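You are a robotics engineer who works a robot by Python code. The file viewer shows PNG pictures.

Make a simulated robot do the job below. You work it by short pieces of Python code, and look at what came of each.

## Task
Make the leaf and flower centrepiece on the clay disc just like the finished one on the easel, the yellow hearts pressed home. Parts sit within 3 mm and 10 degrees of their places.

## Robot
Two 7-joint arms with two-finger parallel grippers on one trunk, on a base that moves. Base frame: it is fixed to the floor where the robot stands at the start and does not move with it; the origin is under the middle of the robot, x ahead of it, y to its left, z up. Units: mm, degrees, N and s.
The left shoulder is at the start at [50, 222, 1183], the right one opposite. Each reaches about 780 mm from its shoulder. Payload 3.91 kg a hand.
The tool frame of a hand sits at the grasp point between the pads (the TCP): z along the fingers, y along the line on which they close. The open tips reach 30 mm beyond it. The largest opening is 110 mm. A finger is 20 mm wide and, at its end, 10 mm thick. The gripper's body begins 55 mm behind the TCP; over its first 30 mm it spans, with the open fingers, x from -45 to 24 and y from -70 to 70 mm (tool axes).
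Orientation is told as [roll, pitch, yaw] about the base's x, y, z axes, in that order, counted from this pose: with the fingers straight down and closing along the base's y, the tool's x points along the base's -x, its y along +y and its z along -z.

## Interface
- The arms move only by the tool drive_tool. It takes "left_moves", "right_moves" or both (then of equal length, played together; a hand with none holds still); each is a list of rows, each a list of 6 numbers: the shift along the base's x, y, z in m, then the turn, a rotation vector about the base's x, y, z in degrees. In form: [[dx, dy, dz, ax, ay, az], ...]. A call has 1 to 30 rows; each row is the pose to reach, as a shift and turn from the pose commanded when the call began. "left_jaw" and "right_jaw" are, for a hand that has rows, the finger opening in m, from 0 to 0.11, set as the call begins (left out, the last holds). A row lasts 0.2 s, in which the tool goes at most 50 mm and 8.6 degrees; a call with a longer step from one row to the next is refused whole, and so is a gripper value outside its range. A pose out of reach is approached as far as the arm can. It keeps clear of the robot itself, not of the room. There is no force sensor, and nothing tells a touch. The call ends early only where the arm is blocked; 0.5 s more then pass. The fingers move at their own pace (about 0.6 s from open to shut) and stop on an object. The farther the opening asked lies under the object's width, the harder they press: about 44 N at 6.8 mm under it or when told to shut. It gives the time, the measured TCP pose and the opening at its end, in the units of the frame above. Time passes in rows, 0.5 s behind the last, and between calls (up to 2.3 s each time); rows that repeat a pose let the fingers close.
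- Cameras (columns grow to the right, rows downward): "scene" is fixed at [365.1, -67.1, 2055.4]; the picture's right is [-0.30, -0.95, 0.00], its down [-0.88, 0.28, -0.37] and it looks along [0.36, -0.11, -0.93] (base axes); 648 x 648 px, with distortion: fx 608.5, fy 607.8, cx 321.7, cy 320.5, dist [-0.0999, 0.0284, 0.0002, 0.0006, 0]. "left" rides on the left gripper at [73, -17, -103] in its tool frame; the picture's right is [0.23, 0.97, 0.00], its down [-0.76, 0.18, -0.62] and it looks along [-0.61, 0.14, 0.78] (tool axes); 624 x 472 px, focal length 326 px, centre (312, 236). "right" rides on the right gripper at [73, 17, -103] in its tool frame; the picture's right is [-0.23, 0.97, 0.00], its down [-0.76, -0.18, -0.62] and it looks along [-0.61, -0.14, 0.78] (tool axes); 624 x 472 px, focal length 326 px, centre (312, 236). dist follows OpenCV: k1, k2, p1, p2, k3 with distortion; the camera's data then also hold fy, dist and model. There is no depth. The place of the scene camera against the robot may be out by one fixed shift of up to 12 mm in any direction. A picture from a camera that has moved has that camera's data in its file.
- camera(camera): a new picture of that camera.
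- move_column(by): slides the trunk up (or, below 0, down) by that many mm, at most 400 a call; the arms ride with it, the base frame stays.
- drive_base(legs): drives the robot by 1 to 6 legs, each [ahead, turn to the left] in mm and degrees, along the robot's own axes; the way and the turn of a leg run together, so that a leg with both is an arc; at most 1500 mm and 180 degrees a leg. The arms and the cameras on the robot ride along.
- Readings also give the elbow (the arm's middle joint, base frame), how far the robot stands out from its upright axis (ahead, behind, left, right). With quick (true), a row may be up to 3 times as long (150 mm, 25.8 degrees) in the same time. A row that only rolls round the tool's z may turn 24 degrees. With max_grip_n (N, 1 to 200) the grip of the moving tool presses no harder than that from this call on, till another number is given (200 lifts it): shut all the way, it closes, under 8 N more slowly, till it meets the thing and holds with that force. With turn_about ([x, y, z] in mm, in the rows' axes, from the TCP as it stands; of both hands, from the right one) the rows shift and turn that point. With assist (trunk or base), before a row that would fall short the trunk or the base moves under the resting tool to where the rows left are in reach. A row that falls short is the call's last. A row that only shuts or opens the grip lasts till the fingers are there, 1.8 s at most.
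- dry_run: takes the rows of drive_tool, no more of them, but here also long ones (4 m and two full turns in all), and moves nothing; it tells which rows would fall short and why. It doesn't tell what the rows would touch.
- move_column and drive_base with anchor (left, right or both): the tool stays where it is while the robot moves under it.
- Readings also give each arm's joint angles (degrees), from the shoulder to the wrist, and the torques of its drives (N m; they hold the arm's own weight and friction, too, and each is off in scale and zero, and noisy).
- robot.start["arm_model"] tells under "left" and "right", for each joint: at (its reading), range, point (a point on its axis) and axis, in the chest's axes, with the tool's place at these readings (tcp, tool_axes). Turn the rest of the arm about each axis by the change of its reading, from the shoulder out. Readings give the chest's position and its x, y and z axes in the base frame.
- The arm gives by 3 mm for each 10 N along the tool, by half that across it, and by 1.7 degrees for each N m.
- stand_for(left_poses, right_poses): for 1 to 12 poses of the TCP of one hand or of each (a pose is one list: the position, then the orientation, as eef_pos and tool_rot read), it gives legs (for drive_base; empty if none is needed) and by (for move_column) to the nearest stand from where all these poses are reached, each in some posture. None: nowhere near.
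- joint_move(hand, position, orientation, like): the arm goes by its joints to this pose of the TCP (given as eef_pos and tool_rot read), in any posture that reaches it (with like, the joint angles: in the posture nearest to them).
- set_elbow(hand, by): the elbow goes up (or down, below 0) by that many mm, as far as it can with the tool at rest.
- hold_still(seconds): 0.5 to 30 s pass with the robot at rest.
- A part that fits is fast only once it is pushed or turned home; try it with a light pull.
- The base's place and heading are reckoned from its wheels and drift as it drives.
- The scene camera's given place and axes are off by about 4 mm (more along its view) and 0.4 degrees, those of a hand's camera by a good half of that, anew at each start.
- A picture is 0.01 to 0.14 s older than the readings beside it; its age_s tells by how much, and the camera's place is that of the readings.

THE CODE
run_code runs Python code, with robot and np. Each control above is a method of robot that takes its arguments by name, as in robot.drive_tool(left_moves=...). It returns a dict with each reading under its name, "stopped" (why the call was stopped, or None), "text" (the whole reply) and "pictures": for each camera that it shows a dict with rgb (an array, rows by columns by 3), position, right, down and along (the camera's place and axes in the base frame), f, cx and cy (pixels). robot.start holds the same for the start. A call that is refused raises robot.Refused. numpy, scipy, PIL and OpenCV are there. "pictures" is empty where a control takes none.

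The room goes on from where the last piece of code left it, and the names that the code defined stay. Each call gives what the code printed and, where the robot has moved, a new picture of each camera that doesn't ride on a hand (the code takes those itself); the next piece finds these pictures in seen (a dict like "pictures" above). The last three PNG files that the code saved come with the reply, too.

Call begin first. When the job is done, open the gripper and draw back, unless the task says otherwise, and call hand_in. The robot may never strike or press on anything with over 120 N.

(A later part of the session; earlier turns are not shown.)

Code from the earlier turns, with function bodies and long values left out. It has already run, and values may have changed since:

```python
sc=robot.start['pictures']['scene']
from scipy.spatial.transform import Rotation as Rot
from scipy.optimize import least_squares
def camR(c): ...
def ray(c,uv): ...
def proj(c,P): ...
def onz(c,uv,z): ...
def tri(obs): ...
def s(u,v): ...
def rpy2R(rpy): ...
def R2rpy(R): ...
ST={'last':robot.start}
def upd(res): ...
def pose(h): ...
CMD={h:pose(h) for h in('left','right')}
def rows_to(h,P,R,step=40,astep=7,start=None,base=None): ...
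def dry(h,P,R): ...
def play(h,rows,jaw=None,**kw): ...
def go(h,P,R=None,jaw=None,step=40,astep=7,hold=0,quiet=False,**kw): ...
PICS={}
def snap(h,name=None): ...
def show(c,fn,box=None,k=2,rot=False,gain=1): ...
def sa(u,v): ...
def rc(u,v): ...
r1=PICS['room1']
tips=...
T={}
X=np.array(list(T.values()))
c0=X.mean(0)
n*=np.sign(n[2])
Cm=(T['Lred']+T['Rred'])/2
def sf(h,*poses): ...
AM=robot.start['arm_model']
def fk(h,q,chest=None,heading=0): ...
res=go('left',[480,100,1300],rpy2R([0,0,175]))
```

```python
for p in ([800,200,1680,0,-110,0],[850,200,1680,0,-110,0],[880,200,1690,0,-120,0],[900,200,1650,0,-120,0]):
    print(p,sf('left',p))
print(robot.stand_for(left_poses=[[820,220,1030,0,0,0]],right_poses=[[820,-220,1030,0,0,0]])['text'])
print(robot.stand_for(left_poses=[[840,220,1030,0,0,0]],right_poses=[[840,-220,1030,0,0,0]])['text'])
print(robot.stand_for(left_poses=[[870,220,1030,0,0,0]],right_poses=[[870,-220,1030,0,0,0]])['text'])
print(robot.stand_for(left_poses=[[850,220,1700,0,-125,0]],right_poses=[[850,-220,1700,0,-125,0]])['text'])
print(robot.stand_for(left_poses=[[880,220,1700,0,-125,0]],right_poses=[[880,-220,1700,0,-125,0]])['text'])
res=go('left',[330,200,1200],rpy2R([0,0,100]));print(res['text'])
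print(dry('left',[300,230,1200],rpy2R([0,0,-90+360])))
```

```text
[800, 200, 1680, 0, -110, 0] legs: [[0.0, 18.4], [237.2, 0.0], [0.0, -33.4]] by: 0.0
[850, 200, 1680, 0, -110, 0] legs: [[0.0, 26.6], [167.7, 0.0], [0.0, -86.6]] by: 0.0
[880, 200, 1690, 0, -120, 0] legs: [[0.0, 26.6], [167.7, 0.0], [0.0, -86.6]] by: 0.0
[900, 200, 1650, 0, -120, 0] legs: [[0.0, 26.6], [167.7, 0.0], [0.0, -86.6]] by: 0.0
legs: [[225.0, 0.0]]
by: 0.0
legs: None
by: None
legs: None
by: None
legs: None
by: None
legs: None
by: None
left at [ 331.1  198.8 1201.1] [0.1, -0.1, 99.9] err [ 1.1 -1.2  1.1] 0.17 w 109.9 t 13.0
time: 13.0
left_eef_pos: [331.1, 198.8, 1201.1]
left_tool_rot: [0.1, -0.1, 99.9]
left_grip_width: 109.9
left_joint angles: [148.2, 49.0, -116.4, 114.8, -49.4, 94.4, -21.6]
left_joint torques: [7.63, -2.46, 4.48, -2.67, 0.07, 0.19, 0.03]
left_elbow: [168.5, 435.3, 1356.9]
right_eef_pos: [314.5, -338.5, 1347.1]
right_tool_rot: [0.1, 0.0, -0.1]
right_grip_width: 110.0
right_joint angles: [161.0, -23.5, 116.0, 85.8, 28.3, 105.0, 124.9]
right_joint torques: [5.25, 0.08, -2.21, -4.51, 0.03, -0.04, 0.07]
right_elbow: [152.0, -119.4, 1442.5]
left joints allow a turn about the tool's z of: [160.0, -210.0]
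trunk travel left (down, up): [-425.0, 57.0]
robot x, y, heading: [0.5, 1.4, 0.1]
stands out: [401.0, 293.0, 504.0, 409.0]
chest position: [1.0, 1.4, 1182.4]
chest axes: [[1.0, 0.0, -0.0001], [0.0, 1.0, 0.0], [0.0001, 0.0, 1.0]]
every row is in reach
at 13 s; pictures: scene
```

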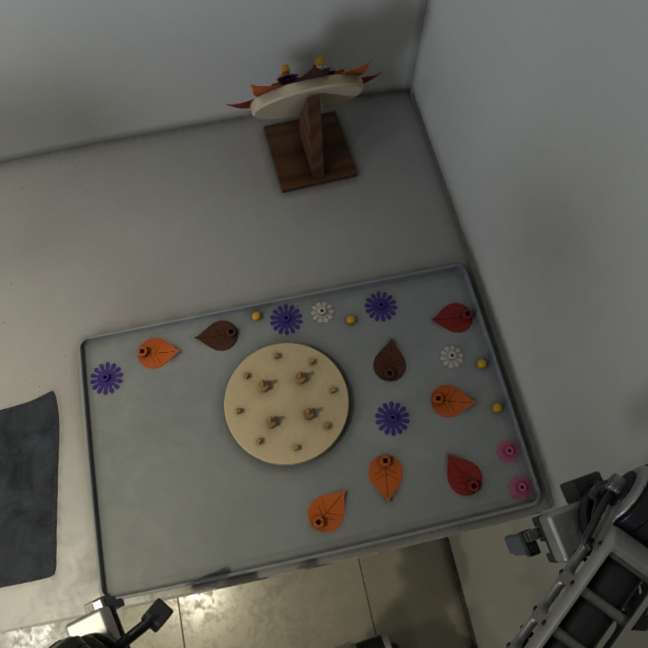

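```python
res=go('left',[330,200,1330],rpy2R([0,0,0]))
print(dry('right',[300,-170,1330],rpy2R([0,0,0])))
res=go('right',[300,-170,1330],rpy2R([0,0,0]));print(res['text'])
```

```text
left at [ 329.   199.5 1331.2] [0.1, -0.2, -0.2] err [-1.  -0.5  1.2] 0.30 w 109.9 t 16.4
right hand would fall short: row 1, 2, 3, 4, 5 (row 1: the arm would meet the robot's body; short by 33.0 mm and 0.0 degrees; another posture of the arm reaches the last pose; with assist the robot looks for a place from which the rows are in reach)
right at [ 314.3 -338.4 1348. ] [0.1, 0.0, -0.1] err [  14.3 -168.4   18. ] 0.14 w 110.0 t 16.9
time: 16.9
left_eef_pos: [329.1, 199.6, 1330.9]
left_tool_rot: [0.2, -0.2, 0.1]
left_grip_width: 109.9
left_joint angles: [149.0, 40.9, -102.2, 91.0, -43.7, 115.4, -124.0]
left_joint torques: [7.43, -1.51, 3.6, -2.48, 0.05, 0.16, 0.01]
left_elbow: [178.4, 403.6, 1381.6]
right_eef_pos: [314.3, -338.4, 1348.0]
right_tool_rot: [0.1, 0.0, -0.1]
right_grip_width: 110.0
right_joint angles: [161.0, -23.6, 116.0, 85.6, 28.4, 105.2, 125.0]
right_joint torques: [5.0, -0.02, -2.31, -4.51, 0.05, 0.03, 0.07]
right_elbow: [148.2, -121.4, 1441.9]
right hand out of reach, approached as far as the arm can: row 1 (row 1: the arm would meet the robot's body; short by 32.0 mm and 0.0 degrees)
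right joints allow a turn about the tool's z of: [40.0, 0.0]
trunk travel left (down, up): [-425.0, 57.0]
robot x, y, heading: [0.5, 1.4, 0.1]
stands out: [377.0, 293.0, 470.0, 408.0]
chest position: [0.1, -1.2, 1182.8]
chest axes: [[1.0, 0.0, 0.0], [0.0, 1.0, -0.0001], [0.0, 0.0001, 1.0]]
at 17 s; pictures: scene
```

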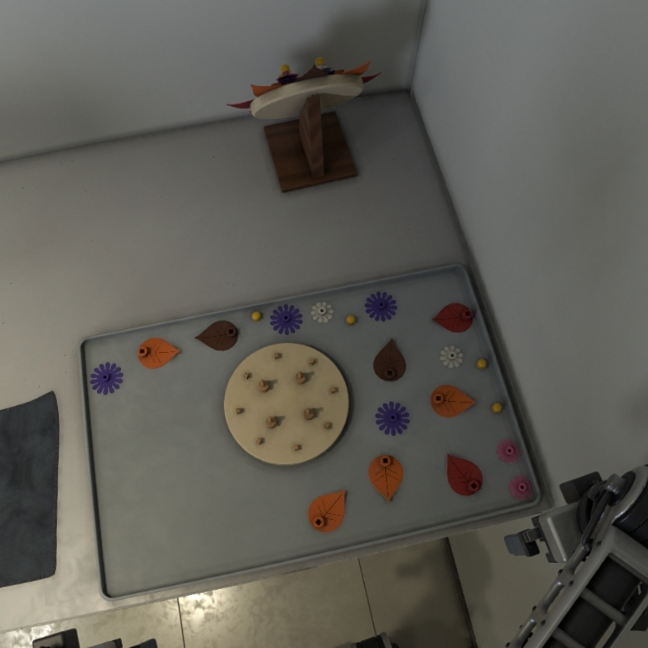

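```python
def ik(h,P,R,q0,chest=None,heading=0,w=0.02,margin=4):
    rg=np.array(AM[h]['range']);q0=np.clip(np.array(q0,float),rg[:,0]+margin+.01,rg[:,1]-margin-.01)
    def f(q):
        p,Rm,_=fk(h,q,chest,heading)
        return np.r_[p-P,Rot.from_matrix(Rm@R.T).as_rotvec(degrees=True)*3,w*(q-q0)]
    s=least_squares(f,q0,bounds=(rg[:,0]+margin,rg[:,1]-margin))
    return s.x,np.linalg.norm(s.fun[:6])
def jm(h,P,R,like=None):
    a=dict(hand=h,position=[float(x) for x in P],orientation=[float(x) for x in R2rpy(R)])
    if like is not None:a['like']=[float(x) for x in like]
    res=upd(robot.joint_move(**a));CMD[h]=(np.array(P,float),R)
    if res['stopped']: print('STOPPED',res['stopped']);CMD[h]=pose(h)
    print(h,'jm at',pose(h)[0],res[h+'_tool_rot'],res[h+'_joint angles'],'elbow',res[h+'_elbow'])
    return res
qa=np.array(ST['last']['right_joint angles'])
qb,e=ik('right',np.array([330,-80,1300.]),rpy2R([0,0,0]),[144.6,16.9,102.1,86,38.6,99.3,112.2]);print(qb,e)
for t in np.linspace(0,1,5):
    p,Rm,pts=fk('right',qa+(qb-qa)*t);print(p,pts[3],pts[5])
res=jm('right',[330,-80,1300],rpy2R([0,0,0]),qb);print(res['text'])
```

```text
[163.69 -19.   143.    81.39  46.6  111.   154.03] 151.71473538302106
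[ 314.03 -339.38 1347.5 ] [ 149.48 -120.79 1444.63] [ 313.82 -339.23 1537.5 ]
[ 340.13 -308.4  1337.61] [ 148.85 -125.36 1446.61] [ 337.57 -328.71 1526.5 ]
[ 360.73 -273.26 1330.8 ] [ 148.   -129.74 1448.51] [ 359.01 -314.79 1516.2 ]
[ 375.37 -235.08 1327.57] [ 146.91 -133.93 1450.35] [ 377.82 -297.72 1506.93]
[ 383.75 -195.11 1328.25] [ 145.57 -137.95 1452.14] [ 393.72 -277.85 1499.  ]
Traceback (most recent call last):
  File "code12", line 20, in <module>
    res=jm('right',[330,-80,1300],rpy2R([0,0,0]),qb);print(res['text'])
  File "code12", line 12, in jm
    res=upd(robot.joint_move(**a));CMD[h]=(np.array(P,float),R)
            ~~~~~~~~~~~~~~~~^^^^^
Refused: it found no way there; nothing moved
at 17 s; pictures: scene
```

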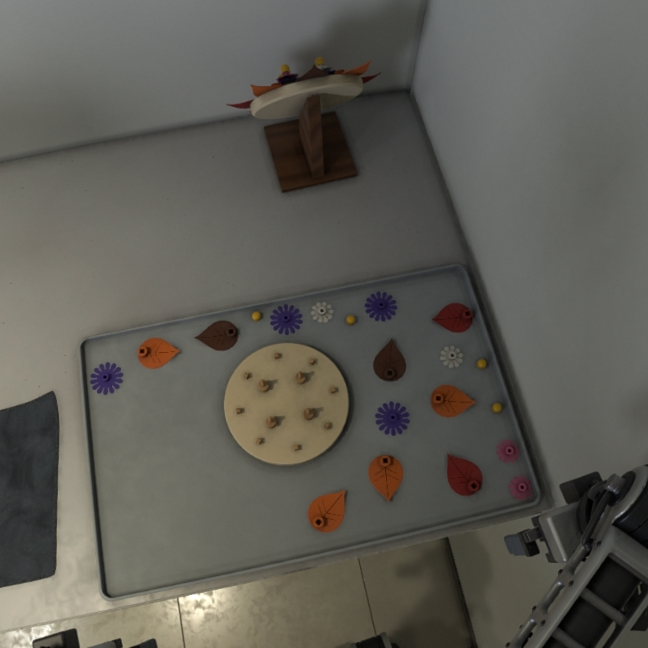

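```python
r2=PICS['room2']
for uv in [(135,882),(445,797),(40,712),(345,877)]:
    print(onz(r2,(624-uv[0]/2,472-uv[1]/2),982))
qb,e=ik('right',np.array([400,-120,1300.]),rpy2R([0,0,0]),[144.6,16.9,-102.1,86,-38.6,99.3,-112.2]);print(qb,e)
for t in np.linspace(0,1,7):
    p,Rm,pts=fk('right',qa+(qb-qa)*t);print(p,pts[3],pts[5])
```

```text
[634.85 822.29 982.  ]
[1014.91  812.84  982.  ]
[ 647.69 1326.99  982.  ]
[805.68 717.29 982.  ]
[ 141.63   25.   -106.26   79.14  -45.75  105.99 -126.28] 0.003074978058567454
[ 314.03 -339.38 1347.5 ] [ 149.48 -120.79 1444.63] [ 313.82 -339.23 1537.5 ]
[ 135.85 -445.6  1399.2 ] [ 156.93 -162.82 1454.61] [ 151.92 -419.48 1586.71]
[ -47.24 -392.85 1435.57] [ 164.13 -198.31 1457.26] [   6.37 -379.5  1617.36]
[-112.17 -221.35 1464.91] [ 175.32 -228.66 1453.46] [ -44.14 -253.33 1639.41]
[  -6.38  -51.03 1469.24] [ 191.98 -258.29 1442.83] [  34.86 -119.74 1641.51]
[ 210.08   -3.11 1416.59] [ 211.3  -291.89 1424.23] [ 211.63  -61.   1597.55]
[ 400. -120. 1300.] [ 226.96 -331.66 1397.18] [ 400.1  -120.09 1490.  ]
at 17 s; pictures: none, as the robot has not moved
```

```python
def sync():
    for h in('left','right'): CMD[h]=pose(h)
def drive(legs,**kw):
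    res=upd(robot.drive_base(legs=legs,**kw));sync();print(res['stopped'],res['robot x, y, heading'],res['chest position']);return res
def column(by,**kw):
    res=upd(robot.move_column(by=by,**kw));sync();print(res['stopped'],res['chest position'],res['trunk travel left (down, up)']);return res
res=drive([[0,26.6],[167.7,0]]);print(res['text'])
```

```text
None [148.5, 73.7, 26.1] [148.5, 73.1, 1182.4]
time: 20.1
left_eef_pos: [354.7, 397.2, 1330.4]
left_tool_rot: [0.2, -0.2, 26.3]
left_grip_width: 109.9
left_joint angles: [149.0, 41.0, -102.1, 91.0, -43.7, 115.5, -123.9]
left_joint torques: [7.61, -1.98, 3.72, -2.76, 0.04, 0.19, -0.03]
left_elbow: [129.6, 512.3, 1383.9]
right_eef_pos: [577.9, -92.1, 1347.1]
right_tool_rot: [-0.1, 0.0, 26.2]
right_grip_width: 110.0
right_joint angles: [161.0, -23.7, 115.9, 85.8, 28.4, 105.2, 124.9]
right_joint torques: [5.21, 0.52, -2.31, -4.75, 0.05, 0.03, 0.05]
right_elbow: [337.3, 30.8, 1446.6]
trunk travel left (down, up): [-424.0, 58.0]
robot x, y, heading: [148.5, 73.7, 26.1]
stands out: [376.0, 293.0, 471.0, 408.0]
chest position: [148.5, 73.1, 1182.4]
chest axes: [[0.8974, 0.4412, 0.0004], [-0.4412, 0.8974, 0.0], [-0.0004, -0.0002, 1.0]]
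at 20 s; pictures: scene
```

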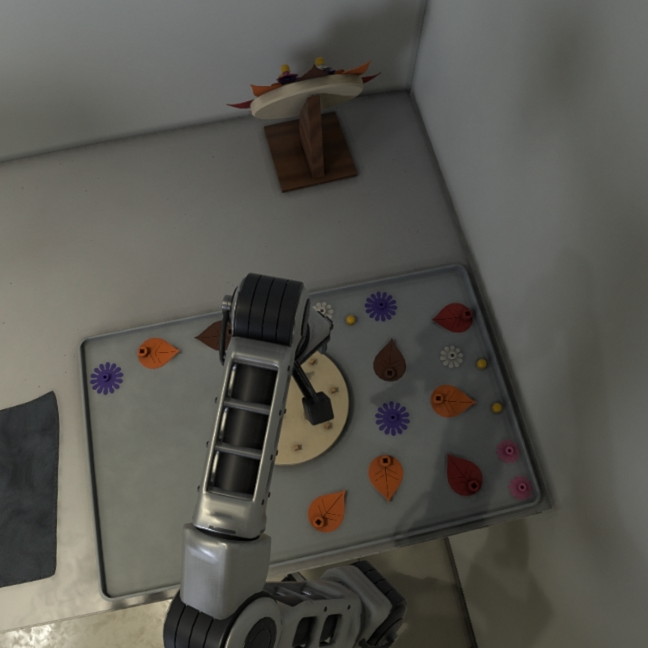

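```python
def jq(h,q):
    p,Rm,pts=fk(h,q)
    q0=np.array(ST['last'][h+'_joint angles'])
    return jm(h,p,Rm,q)
seq=[[135,0,116,25,28,50,100],[130,0,10,20,0,45,0],[130,10,-100,25,-30,50,-100],[141.6,25,-106,79,-45,106,-126]]
q=np.array(ST['last']['right_joint angles'])
for qn in seq:
    qn=np.array(qn,float)
    for t in (0.5,1):
        p,Rm,pts=fk('right',q+(qn-q)*t);print(p,pts[3],pts[5])
    q=qn
for qn in seq:
    try: jq('right',qn)
    except robot.Refused as e: print('refused',e);break
```

```text
[ 769.34 -108.72 1410.04] [ 419.03    6.89 1427.99] [ 669.05  -50.37 1560.5 ]
[ 909.43  -59.28 1489.71] [ 493.65  -24.93 1386.75] [ 734.47  -10.32 1545.3 ]
[ 772.04 -169.48 1687.3 ] [ 490.51  -26.26 1390.31] [ 682.34  -23.03 1606.04]
[ 608.07   -1.15 1809.04] [ 485.97  -12.42 1388.96] [ 637.47   46.64 1627.51]
[ 564.5   220.83 1739.31] [ 492.96  -18.27 1384.73] [ 628.87   93.92 1613.41]
[ 746.34  297.56 1515.11] [ 511.37  -32.   1370.42] [ 692.64  116.85 1538.74]
[ 629.74  270.73 1392.03] [ 506.71  -77.33 1387.03] [ 629.93  140.74 1530.61]
[ 557.02  143.84 1300.99] [ 497.85 -123.4  1396.8 ] [ 559.47  142.46 1490.97]
right jm at [ 910.7  -59.2 1488.4] [-72.6, 7.5, 76.8] [133.8, -0.1, 110.6, 24.4, 34.3, 50.9, 98.5] elbow [494.9, -23.0, 1383.6]
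right jm at [ 609.2    0.8 1808.7] [171.6, 15.2, -149.7] [130.6, -0.2, 10.9, 18.7, -0.6, 45.7, -0.5] elbow [485.0, -13.7, 1389.0]
right jm at [ 746.6  298.  1513.9] [82.3, 21.8, -19.4] [128.1, 9.7, -91.7, 24.1, -38.8, 51.4, -98.7] elbow [516.8, -28.5, 1363.6]
right jm at [ 558.1  144.5 1299.8] [0.7, 0.6, 26.3] [139.1, 25.6, -102.3, 79.1, -47.3, 107.5, -124.5] elbow [503.8, -121.6, 1390.0]
at 32 s; pictures: scene
```

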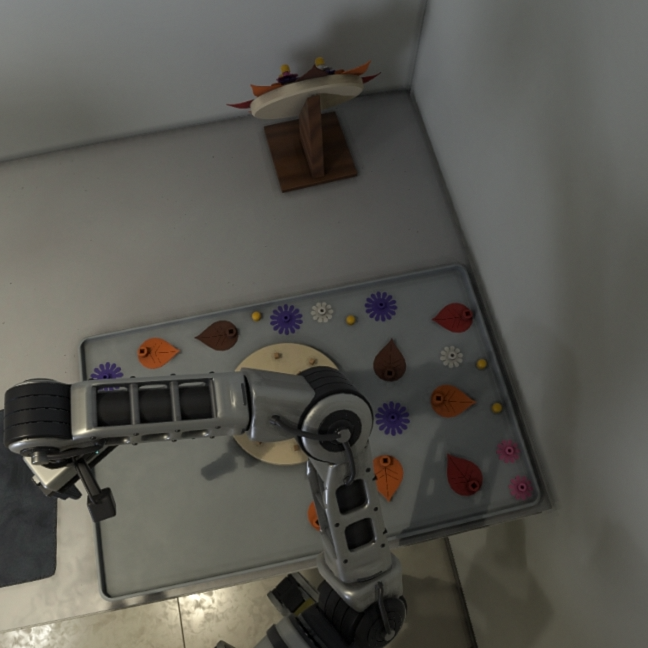

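```python
res=drive([[0,34]])
res=column(50)
def camT(h,c=None):
    c=c or snap(h);p,R=c['tcp']
    return R.T@(np.array(c['position'])-p),R.T@camR(c)
CT={h:camT(h) for h in('left','right')};print(CT)
def camat(h,P,R):
    t,Rc=CT[h];Rw=R@Rc
    return dict(position=P+R@t,right=Rw[:,0],down=Rw[:,1],along=Rw[:,2],f=325.5,cx=312.,cy=236.)
def plan_view(h,ytarget,q0,uv=(300,150),wy=0.3):
    rg=np.array(AM[h]['range'],float);lo=rg[:,0]+8;hi=rg[:,1]-8;lo[3]=14
    def f(q):
        p,Rm,pts=fk(h,q);c=camat(h,p,Rm)
        d=(c['position']-Cm)
        o,v=ray(c,uv)
        return np.r_[(v+d/np.linalg.norm(d))*300,(150-d@n)*0.3,(c['position'][1]-ytarget)*wy,0.02*(q-q0)]
    s=least_squares(f,np.clip(q0,lo+.1,hi-.1),bounds=(lo,hi))
    p,Rm,pts=fk(h,s.x);c=camat(h,p,Rm);d=c['position']-Cm
    print(s.x,'tcp',p,'cam',c['position'],'elev %.1f dist %.0f'%(np.degrees(np.arcsin(d@n/np.linalg.norm(d))),np.linalg.norm(d)),proj(c,Cm))
    return s.x
for y in (200,100,0,-150,-300):
    for q0 in ([130,50,-100,20,-45,90,-90],[130,50,-100,20,-45,90,90]):
        plan_view('right',y,np.array(q0,float))
```

```text
None [146.9, 73.7, 59.5] [148.1, 74.9, 1184.7]
None [148.3, 74.7, 1233.3] [-476.0, 7.0]
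{'left': (array([  73.82,  -16.39, -102.79]), array([[ 0.23, -0.76, -0.61],
       [ 0.97,  0.18,  0.14],
       [ 0.  , -0.62,  0.78]])), 'right': (array([  73.71,   16.25, -102.22]), array([[-0.23, -0.76, -0.61],
       [ 0.97, -0.18, -0.14],
       [-0.  , -0.62,  0.78]]))}
[ 132.29   40.03 -130.75   14.   -131.2    81.88   -8.61] tcp [ 981.37   54.4  1449.38] cam [ 961.97  149.28 1531.64] elev -1.5 dist 628 [[300.01 153.72]]
[ 132.23   40.03 -130.6    14.   -131.4    81.91   -8.43] tcp [ 981.38   54.45 1449.31] cam [ 961.98  149.28 1531.63] elev -1.5 dist 628 [[300.02 153.72]]
[ 137.72   46.13 -132.     14.   -129.63   77.59   -8.26] tcp [ 996.63  -11.61 1446.05] cam [ 976.56   73.45 1538.28] elev 0.2 dist 576 [[300.01 152.91]]
[ 137.42   46.28 -129.85   14.   -131.61   77.79   -8.2 ] tcp [ 996.66  -11.55 1445.95] cam [ 976.58   73.45 1538.24] elev 0.2 dist 576 [[300.02 152.91]]
[ 144.37   52.39 -131.63   14.   -129.4    73.36   -7.98] tcp [1006.09  -78.8  1437.89] cam [ 983.28   -7.18 1540.34] elev 1.2 dist 527 [[300.   152.39]]
[ 144.43   52.32 -132.44   14.   -128.75   73.31   -7.65] tcp [1006.08  -78.7  1437.86] cam [ 983.26   -7.18 1540.37] elev 1.2 dist 527 [[300.01 152.39]]
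[ 157.63   61.04 -129.9    14.   -130.33   68.02   -7.6 ] tcp [1007.39 -173.02 1419.54] cam [ 976.02 -129.24 1534.63] elev 0.7 dist 471 [[300.01 152.09]]
[ 157.05   61.22 -126.84   14.   -132.91   68.28   -7.56] tcp [1007.43 -172.92 1419.47] cam [ 976.05 -129.24 1534.59] elev 0.7 dist 471 [[300.01 152.09]]
[ 162.     70.65  -95.9    14.   -156.     63.84   -5.74] tcp [1011.05 -245.06 1374.39] cam [ 967.73 -232.   1493.12] elev -2.6 dist 415 [[300.41 152.15]]
[ 162.     70.62  -95.97   14.   -156.     63.87   -5.54] tcp [1010.94 -245.02 1374.56] cam [ 967.6  -232.07 1493.29] elev -2.6 dist 415 [[300.41 152.15]]
at 35 s; pictures: scene
```

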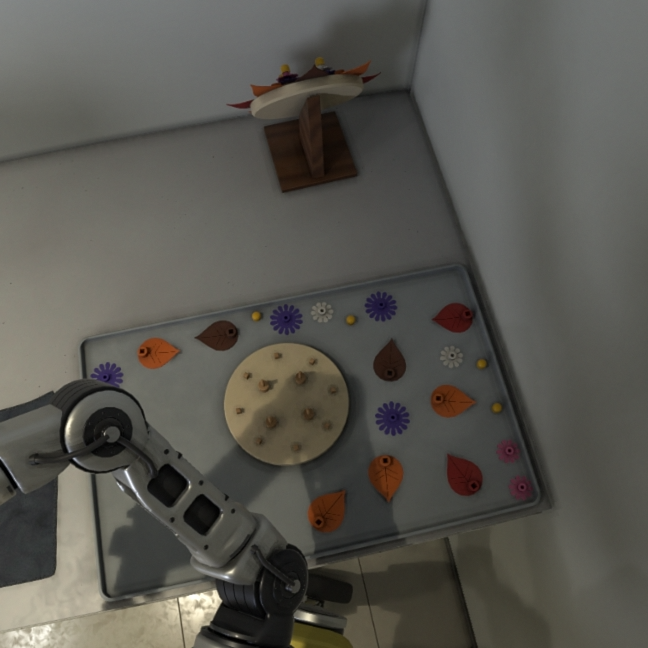

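```python
def avg(h,name=None,k=6):
    cs=[snap(h) for i in range(k)]
    c=dict(cs[-1]);c['rgb']=np.mean([x['rgb'] for x in cs],0).round().astype(np.uint8)
    if name:PICS[name]=c
    return c
def crop_at(c,P,rad,fn=None,k=None,gain=1,gamma=1):
    u,v=proj(c,P)[0];u=int(round(u));v=int(round(v))
    a=c['rgb']
    if gamma!=1: a=(255*(a/255.)**gamma).astype(np.uint8)
    k=k or 1000/(2*rad)
    return show(a,fn,(u-rad,v-rad,u+rad,v+rad),k,gain=gain)
jq('right',[137.7,46.1,-132,14,-129.6,77.6,-8.3])
c=avg('right','m1');show(c,'a.png');crop_at(c,Cm,100,'b.png',6,gamma=.8)
```

```text
right jm at [ 996.8  -10.3 1445.2] [60.2, 29.1, -144.6] [136.1, 45.3, -128.0, 11.6, -132.1, 77.3, -9.3] elbow [620.7, 40.3, 1382.6]
at 38 s; pictures: scene, a.png, b.png
```

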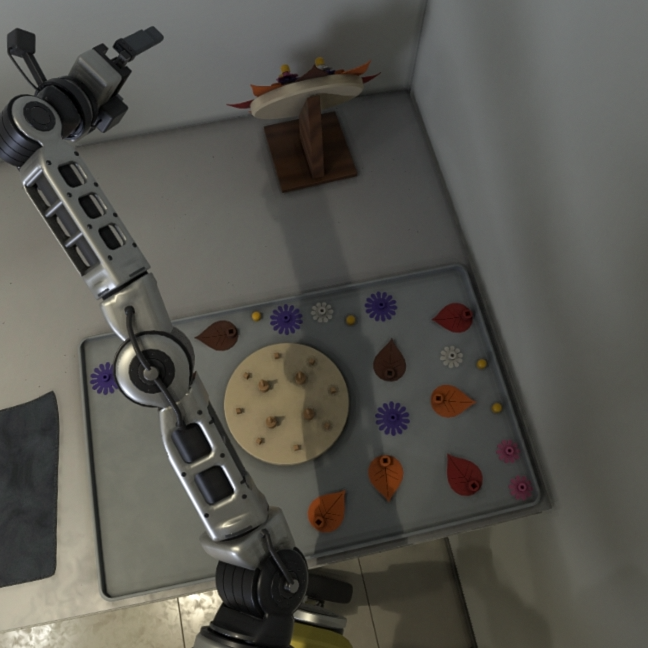

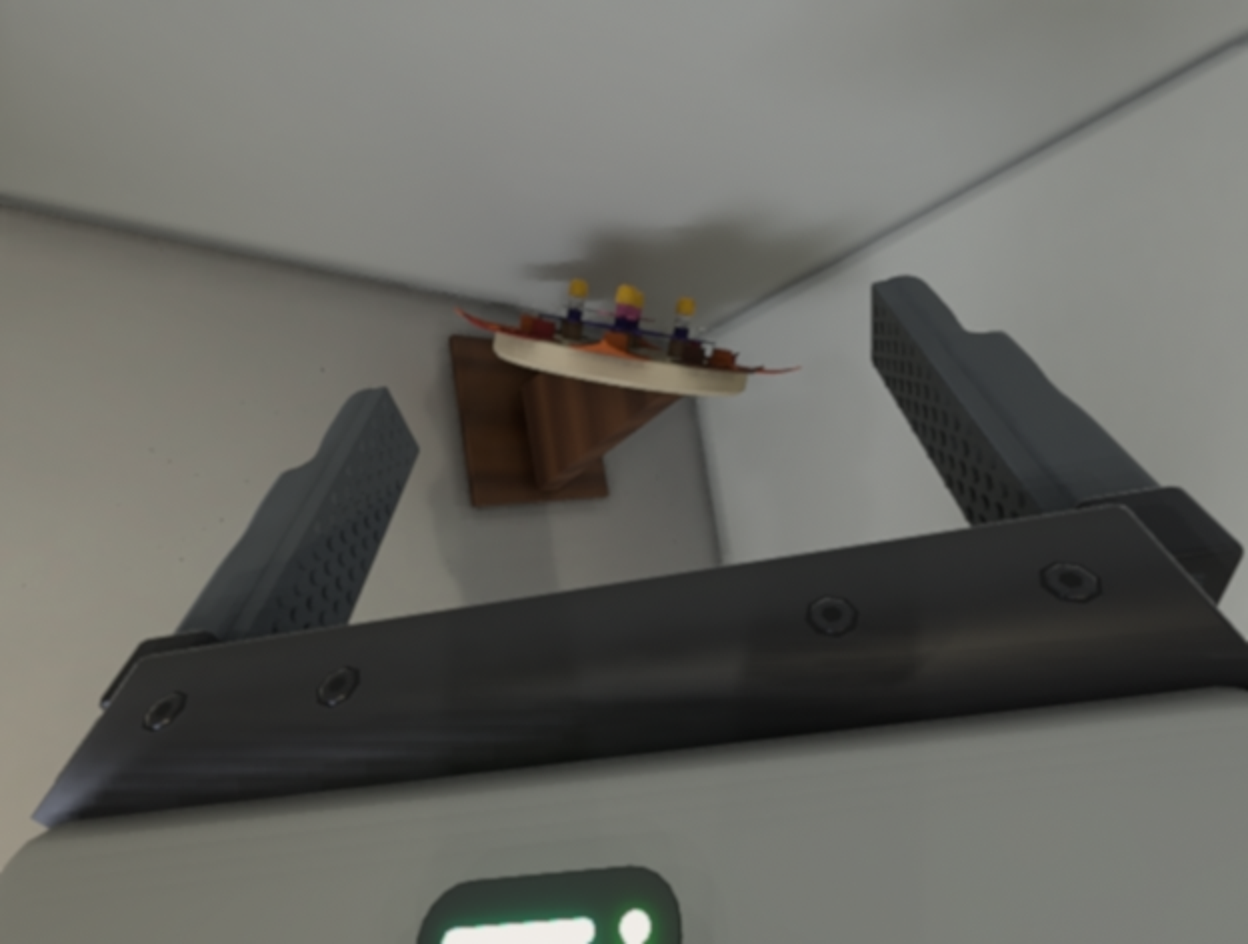

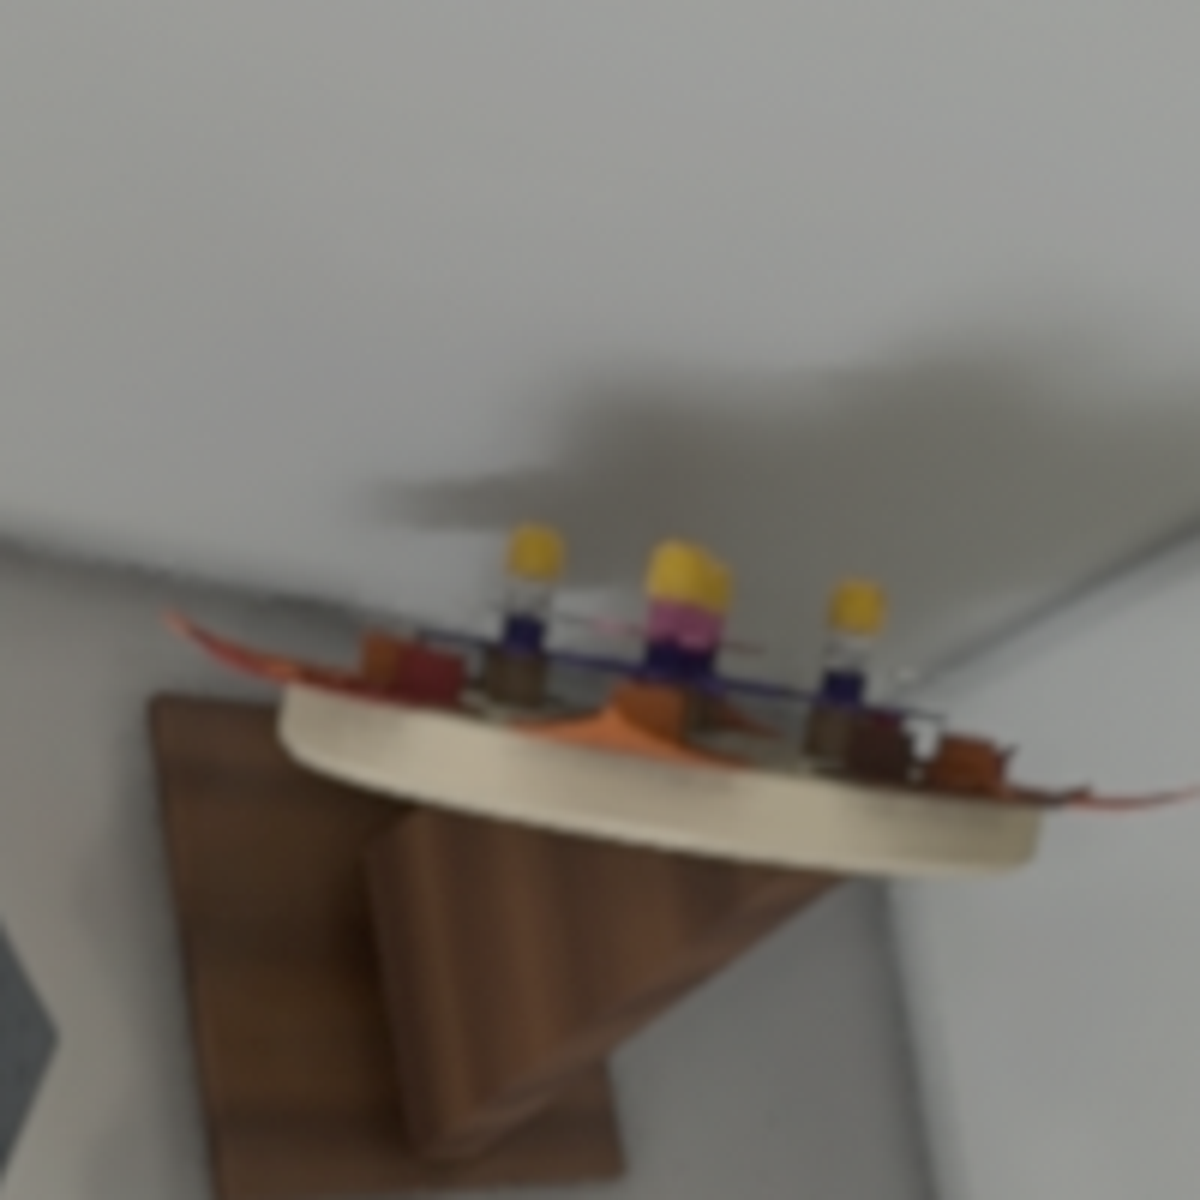

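```python
jq('right',[151,57,-130,12,-130,70,-8])
c=avg('right','m2');crop_at(c,Cm,115,'a.png',6,gamma=.8)
jq('right',[160,65,-118,12,-140,66,-7])
c=avg('right','m3');crop_at(c,Cm,135,'b.png',5,gamma=.8)
```

```text
right jm at [1006.3 -139.9 1430.1] [45.9, 42.2, -156.4] [148.5, 55.3, -127.3, 7.6, -130.1, 68.7, -9.8] elbow [625.6, -23.6, 1383.4]
right jm at [1006.5 -213.2 1397.7] [29.5, 50.5, -170.6] [158.4, 63.7, -115.2, 9.4, -140.8, 65.4, -7.9] elbow [619.1, -73.5, 1369.1]
at 40 s; pictures: scene, a.png, b.png
```

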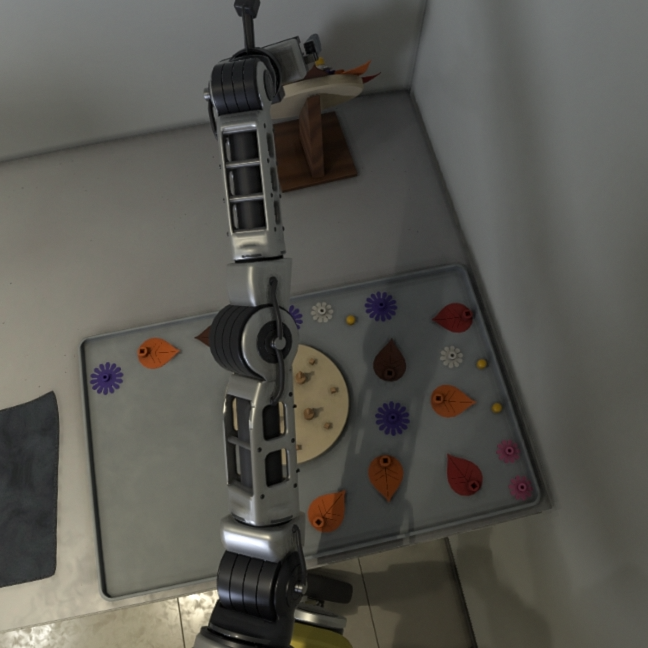

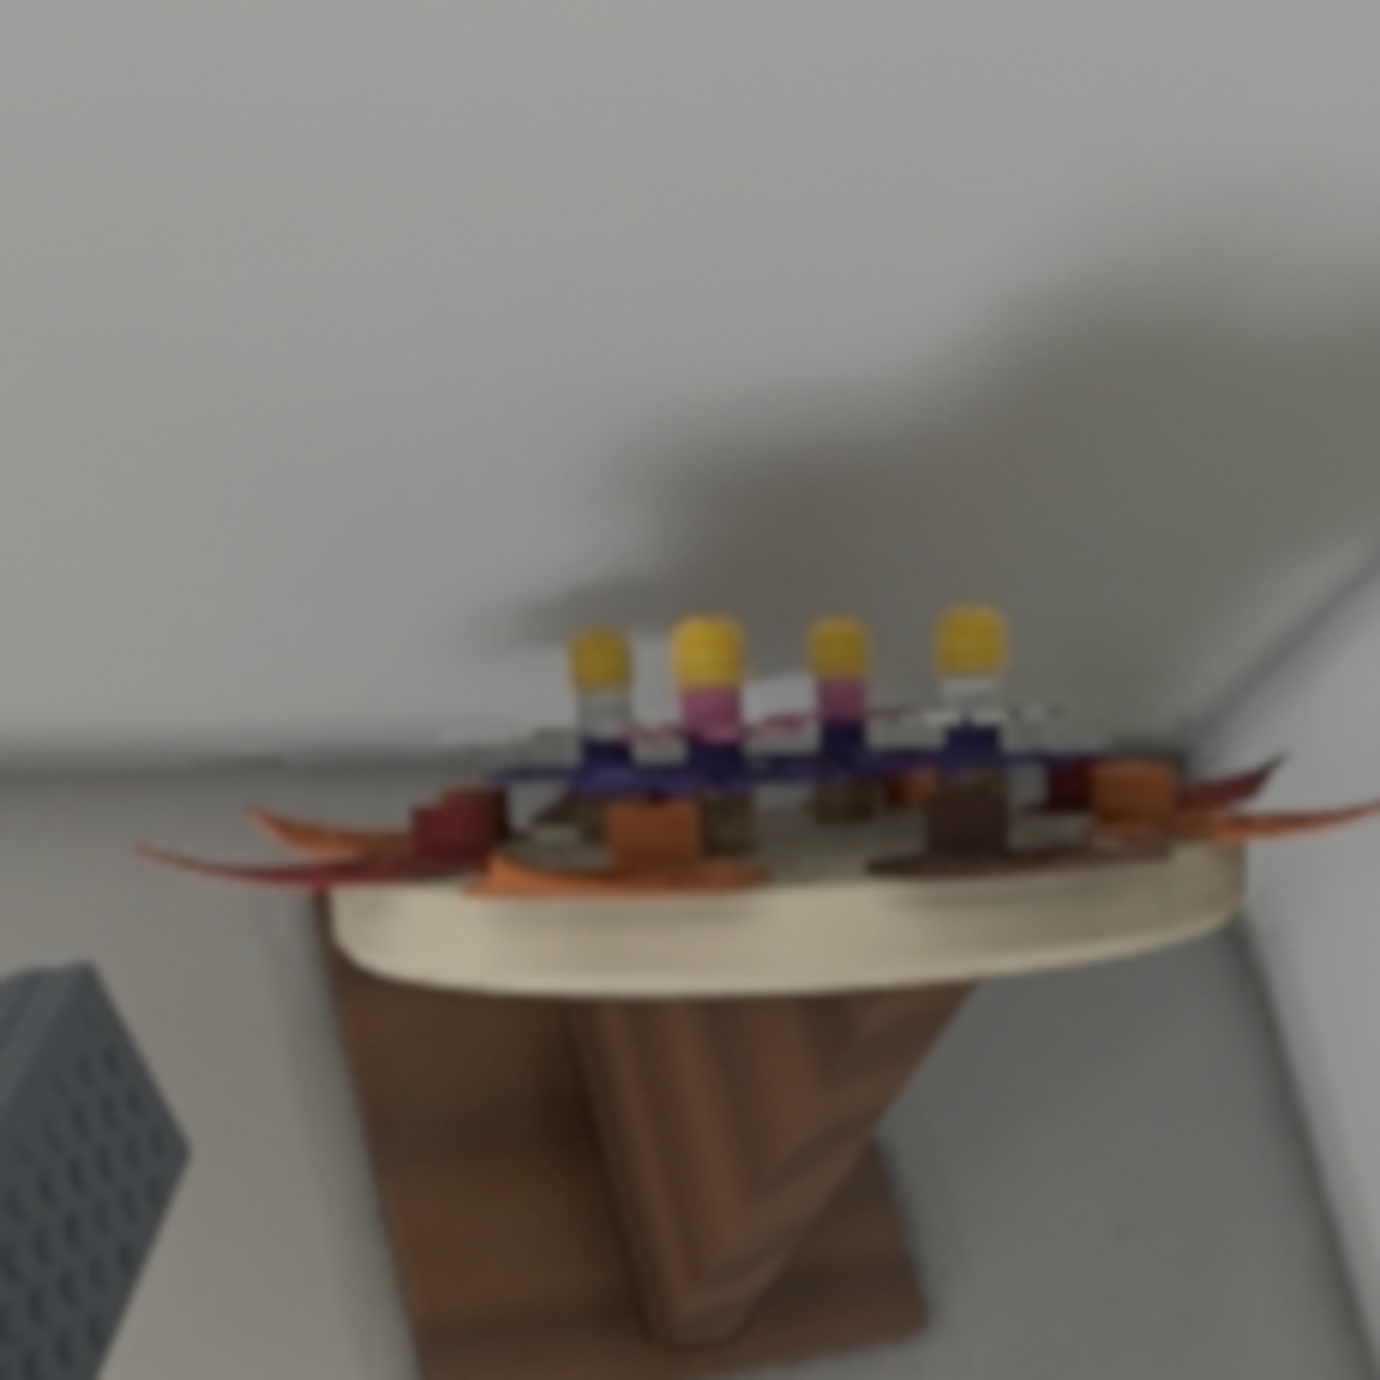

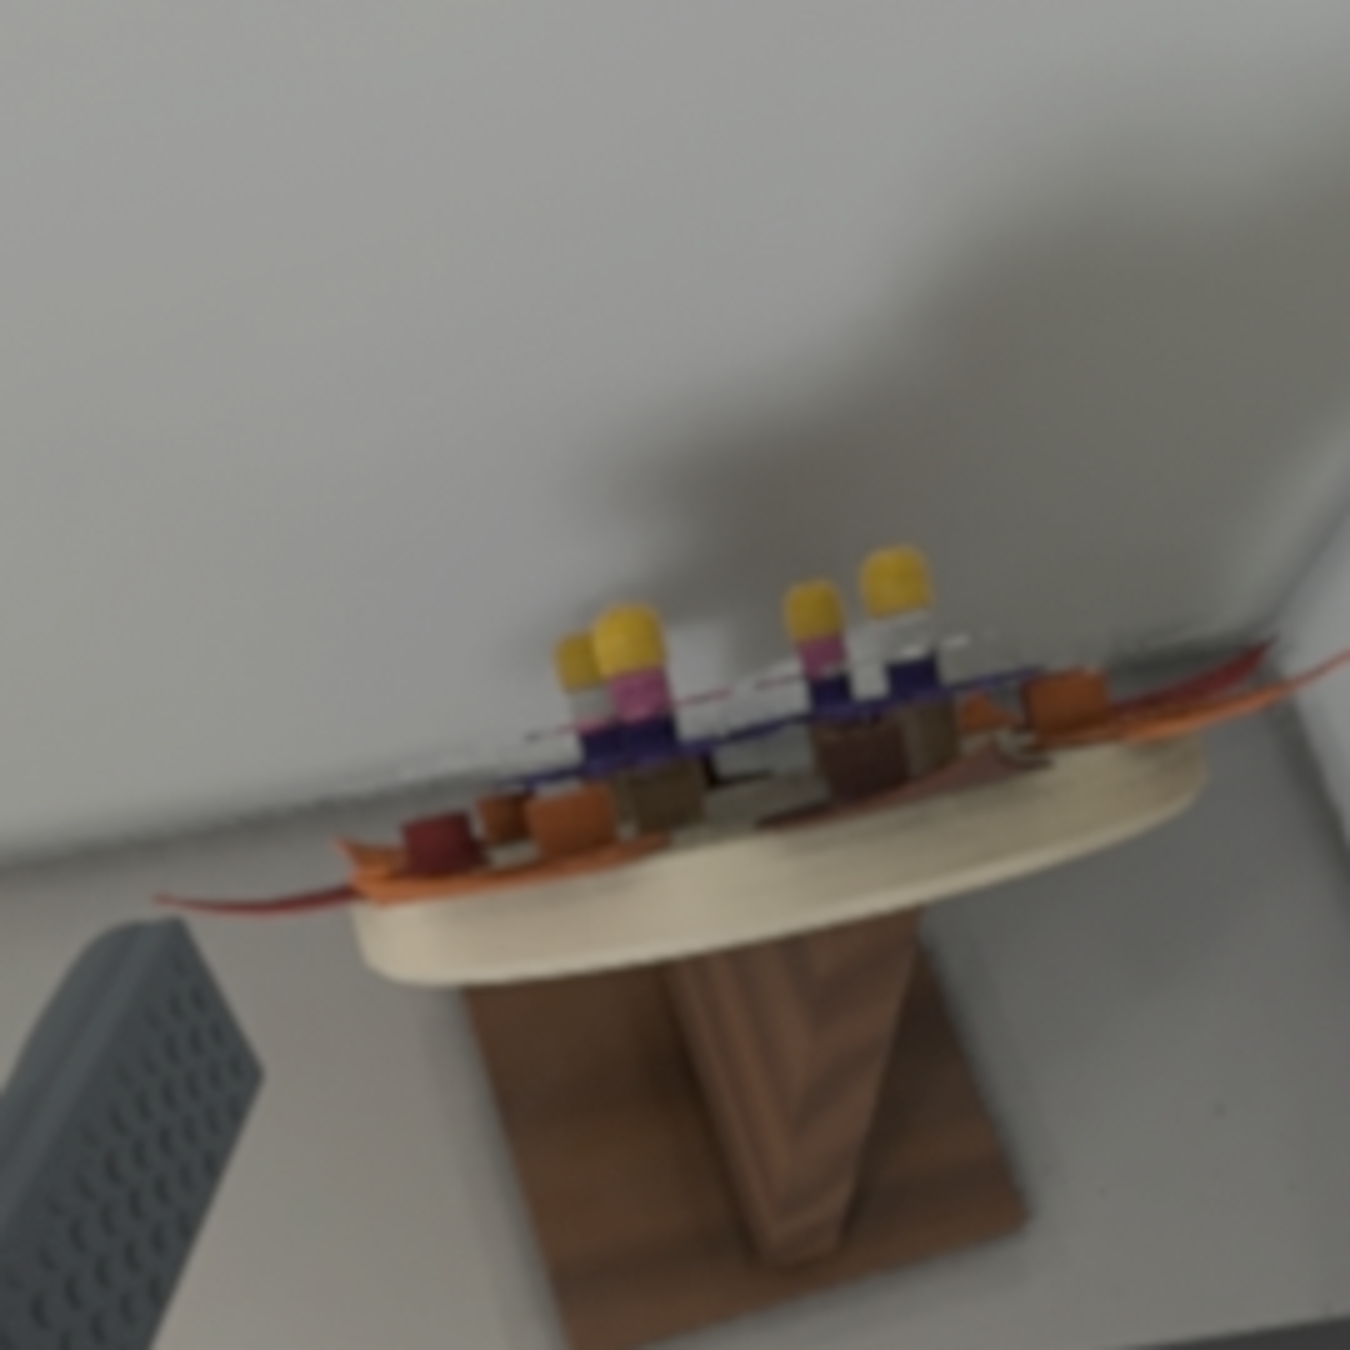

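```python
mu=(T['top']-Cm);mu-=n*(mu@n);mu/=np.linalg.norm(mu);mr=np.cross(mu,n);print(mu,mr)
def plan_cam(h,Pc,target,q0,uv=(310,120)):
    rg=np.array(AM[h]['range'],float);lo=rg[:,0]+8;hi=rg[:,1]-8;lo[3]=14
    def f(q):
        p,Rm,pts=fk(h,q);c=camat(h,p,Rm)
        d=(c['position']-target);o,v=ray(c,uv)
        return np.r_[(v+d/np.linalg.norm(d))*300,c['position']-Pc,0.03*(q-q0)]
    s=least_squares(f,np.clip(q0,lo+.1,hi-.1),bounds=(lo,hi))
    p,Rm,pts=fk(h,s.x);c=camat(h,p,Rm)
    tipsP=[p+Rm@np.array([0,y,30]) for y in(-65,65)]+[p+Rm@np.array([-45,y,-55]) for y in(-70,70)]
    ring=[Cm+155*(np.cos(a)*mu+np.sin(a)*mr) for a in np.radians(np.arange(0,360,10))]
    clr=min(np.linalg.norm(a-b) for a in tipsP for b in ring)
    print(s.x,'res %.1f'%np.linalg.norm(s.fun[:6]),'tcp',p,'cam',c['position'],'clear %.0f'%clr,'elbow',pts[3])
    return s.x
qc=np.array(ST['last']['right_joint angles'])
QV=[]
for az,el in ((22,-15),(67,-15),(22,-22)):
    d=np.cos(np.radians(el))*(np.cos(np.radians(az))*mu+np.sin(np.radians(az))*mr)+np.sin(np.radians(el))*n
    QV.append(plan_cam('right',Cm+15*n+(400 if az<40 else 420)*d,Cm+15*n+30*d,qc+np.array([-10,0,0,20,0,0,0])))
```

```text
[-0.5   0.02  0.87] [0.03 1.   0.  ]
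[ 147.23  102.05  -90.84   68.62 -156.     72.84  -23.23] res 0.0 tcp [ 988.25 -197.26 1312.03] cam [ 937.06 -139.42 1412.93] clear 114 elbow [ 607.93 -164.57 1199.38]
[ 112.21   64.4  -132.66   35.15 -144.49   72.78  -14.23] res 0.0 tcp [1052.04  -39.07 1219.07] cam [1040.01   86.07 1237.52] clear 129 elbow [ 659.99  -10.49 1276.31]
[ 144.52  113.43  -90.73   81.54 -156.     66.37  -20.85] res 0.0 tcp [ 968.34 -202.29 1284.53] cam [ 903.95 -144.09 1377.34] clear 123 elbow [ 577.96 -187.57 1153.78]
at 40 s; pictures: none, as the robot has not moved
```

```python
p,Rm,_=fk('right',QV[0]);print(dry('right',p,Rm))
if dry('right',p,Rm).startswith('every'):
    res=go('right',p,Rm,step=25,astep=5);print(res['right_elbow'],res['right_joint angles'])
    c=avg('right','m4',10);crop_at(c,Cm+20*n+25*mu,110,'a.png',6,gamma=.8)
    p,Rm,_=fk('right',QV[1]);print(dry('right',p,Rm))
```

```text
every row is in reach
right at [ 988.  -197.5 1312. ] [57.2, 41.2, -131.2] err [-0.25 -0.24 -0.03] 0.32 w 110.0 t 42.0
[613.2, -157.8, 1192.6] [155.3, 101.9, -96.3, 68.8, -158.3, 73.6, -24.7]
every row is in reach
at 42 s; pictures: scene, a.png
```

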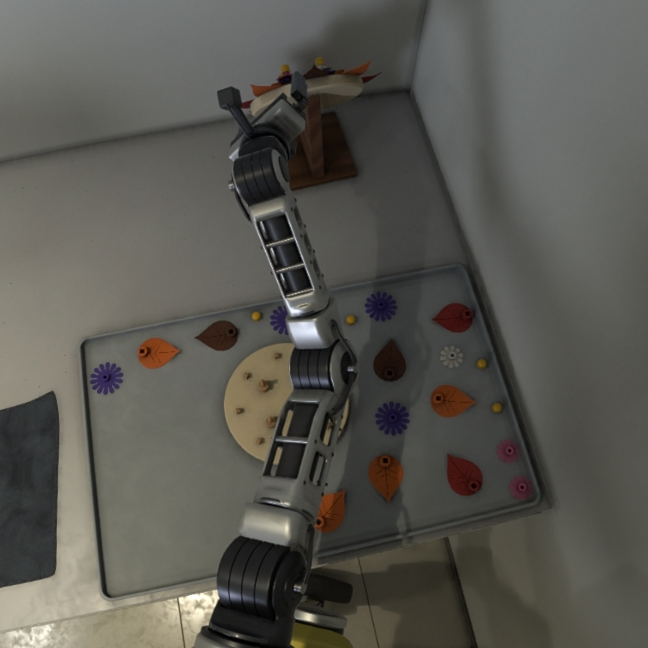

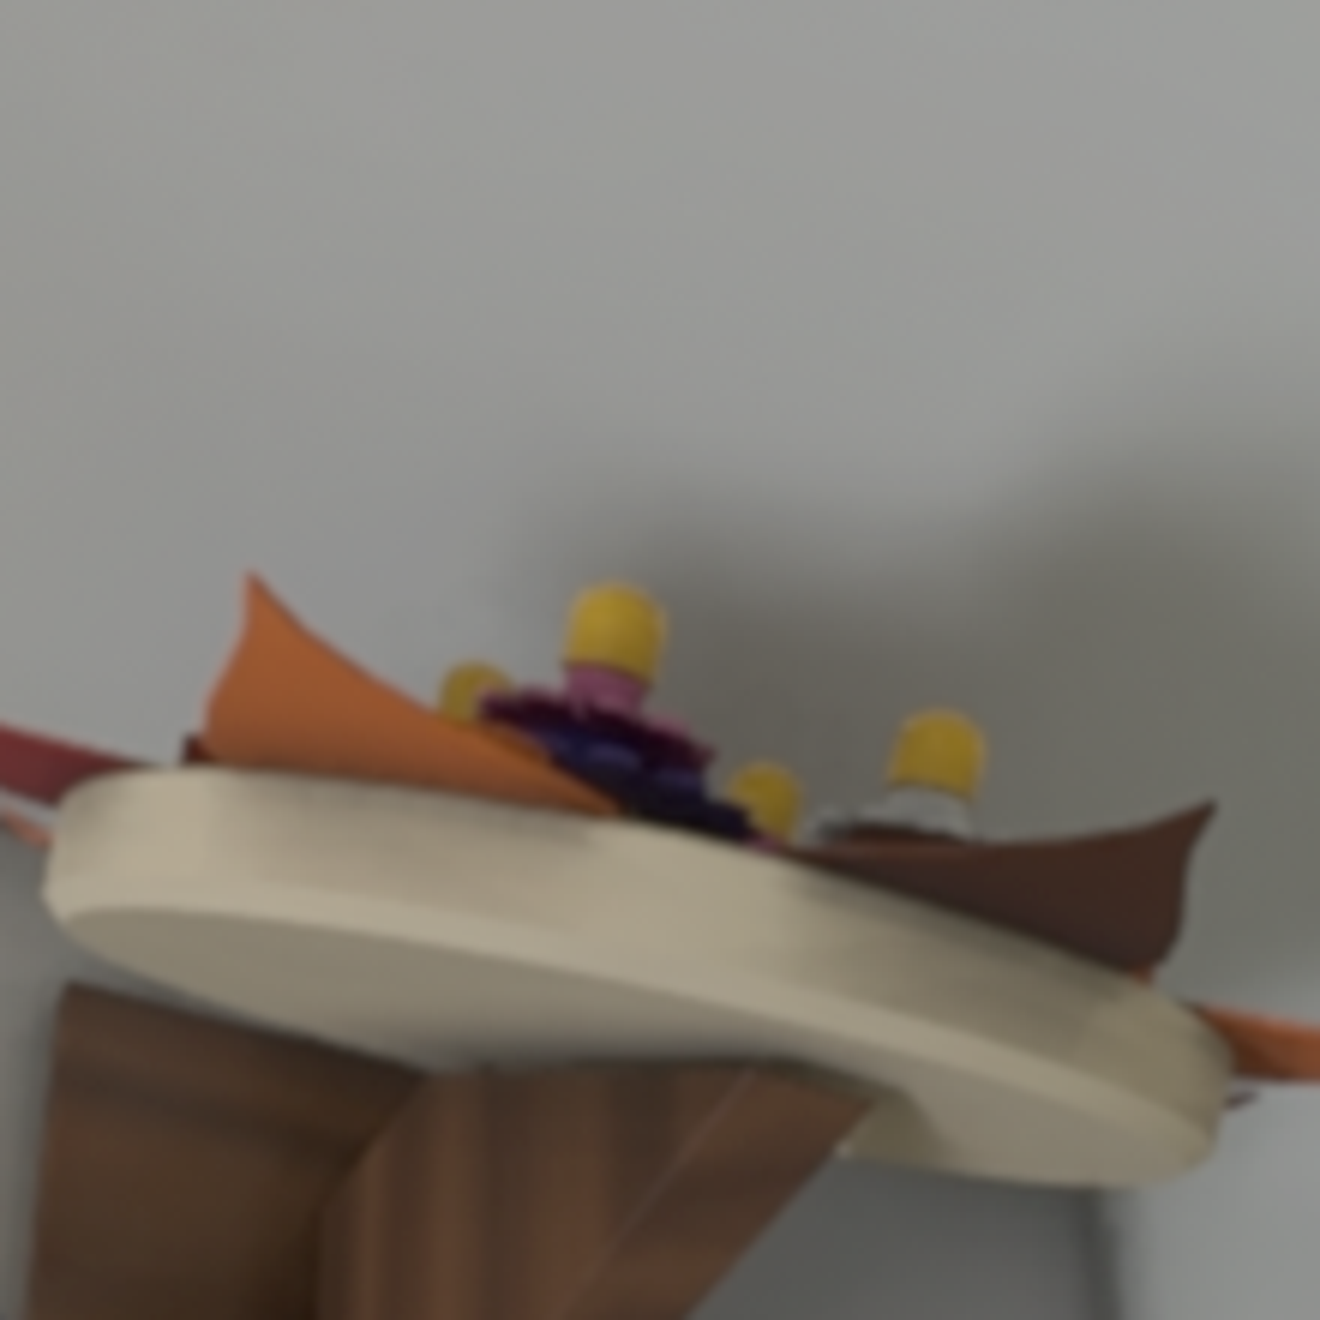

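```python
qc=np.array(ST['last']['right_joint angles'])
for i,(az,el) in enumerate(((22,-8),(65,-9))):
    d=np.cos(np.radians(el))*(np.cos(np.radians(az))*mu+np.sin(np.radians(az))*mr)+np.sin(np.radians(el))*n
    q=plan_cam('right',Cm+15*n+(420 if az<40 else 440)*d,Cm+15*n+30*d,qc)
    p,Rm,_=fk('right',q);t=dry('right',p,Rm);print(t)
    if t.startswith('every'):
        res=go('right',p,Rm,step=25,astep=5);qc=np.array(res['right_joint angles']);print(res['right_elbow'])
        c=avg('right','m%d'%(5+i),10);crop_at(c,Cm+20*n+30*d,75,'ab'[i]+'.png',9,gamma=.7)
```

```text
[ 156.41   87.62  -98.17   51.29 -156.     77.85  -25.35] res 0.0 tcp [ 999.94 -185.83 1351.67] cam [ 962.74 -129.24 1459.18] clear 128 elbow [ 628.09 -132.24 1261.22]
every row is in reach
right at [ 999.4 -184.1 1351.9] [49.3, 38.0, -138.6] err [-0.54  1.73  0.23] 0.11 w 110.0 t 42.9
[628.0, -134.9, 1261.8]
[ 100.36   54.24 -108.28   14.   -154.13   69.62   -9.32] res 12.6 tcp [1056.81  -18.23 1240.83] cam [1050.52  103.06 1278.16] clear 149 elbow [ 658.03   49.45 1260.98]
every row is in reach
right at [1056.3  -19.2 1240.4] [77.1, -0.6, -139.3] err [-0.51 -0.97 -0.43] 0.29 w 110.0 t 45.5
[660.6, 42.1, 1264.9]
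at 45 s; pictures: scene, a.png, b.png
```

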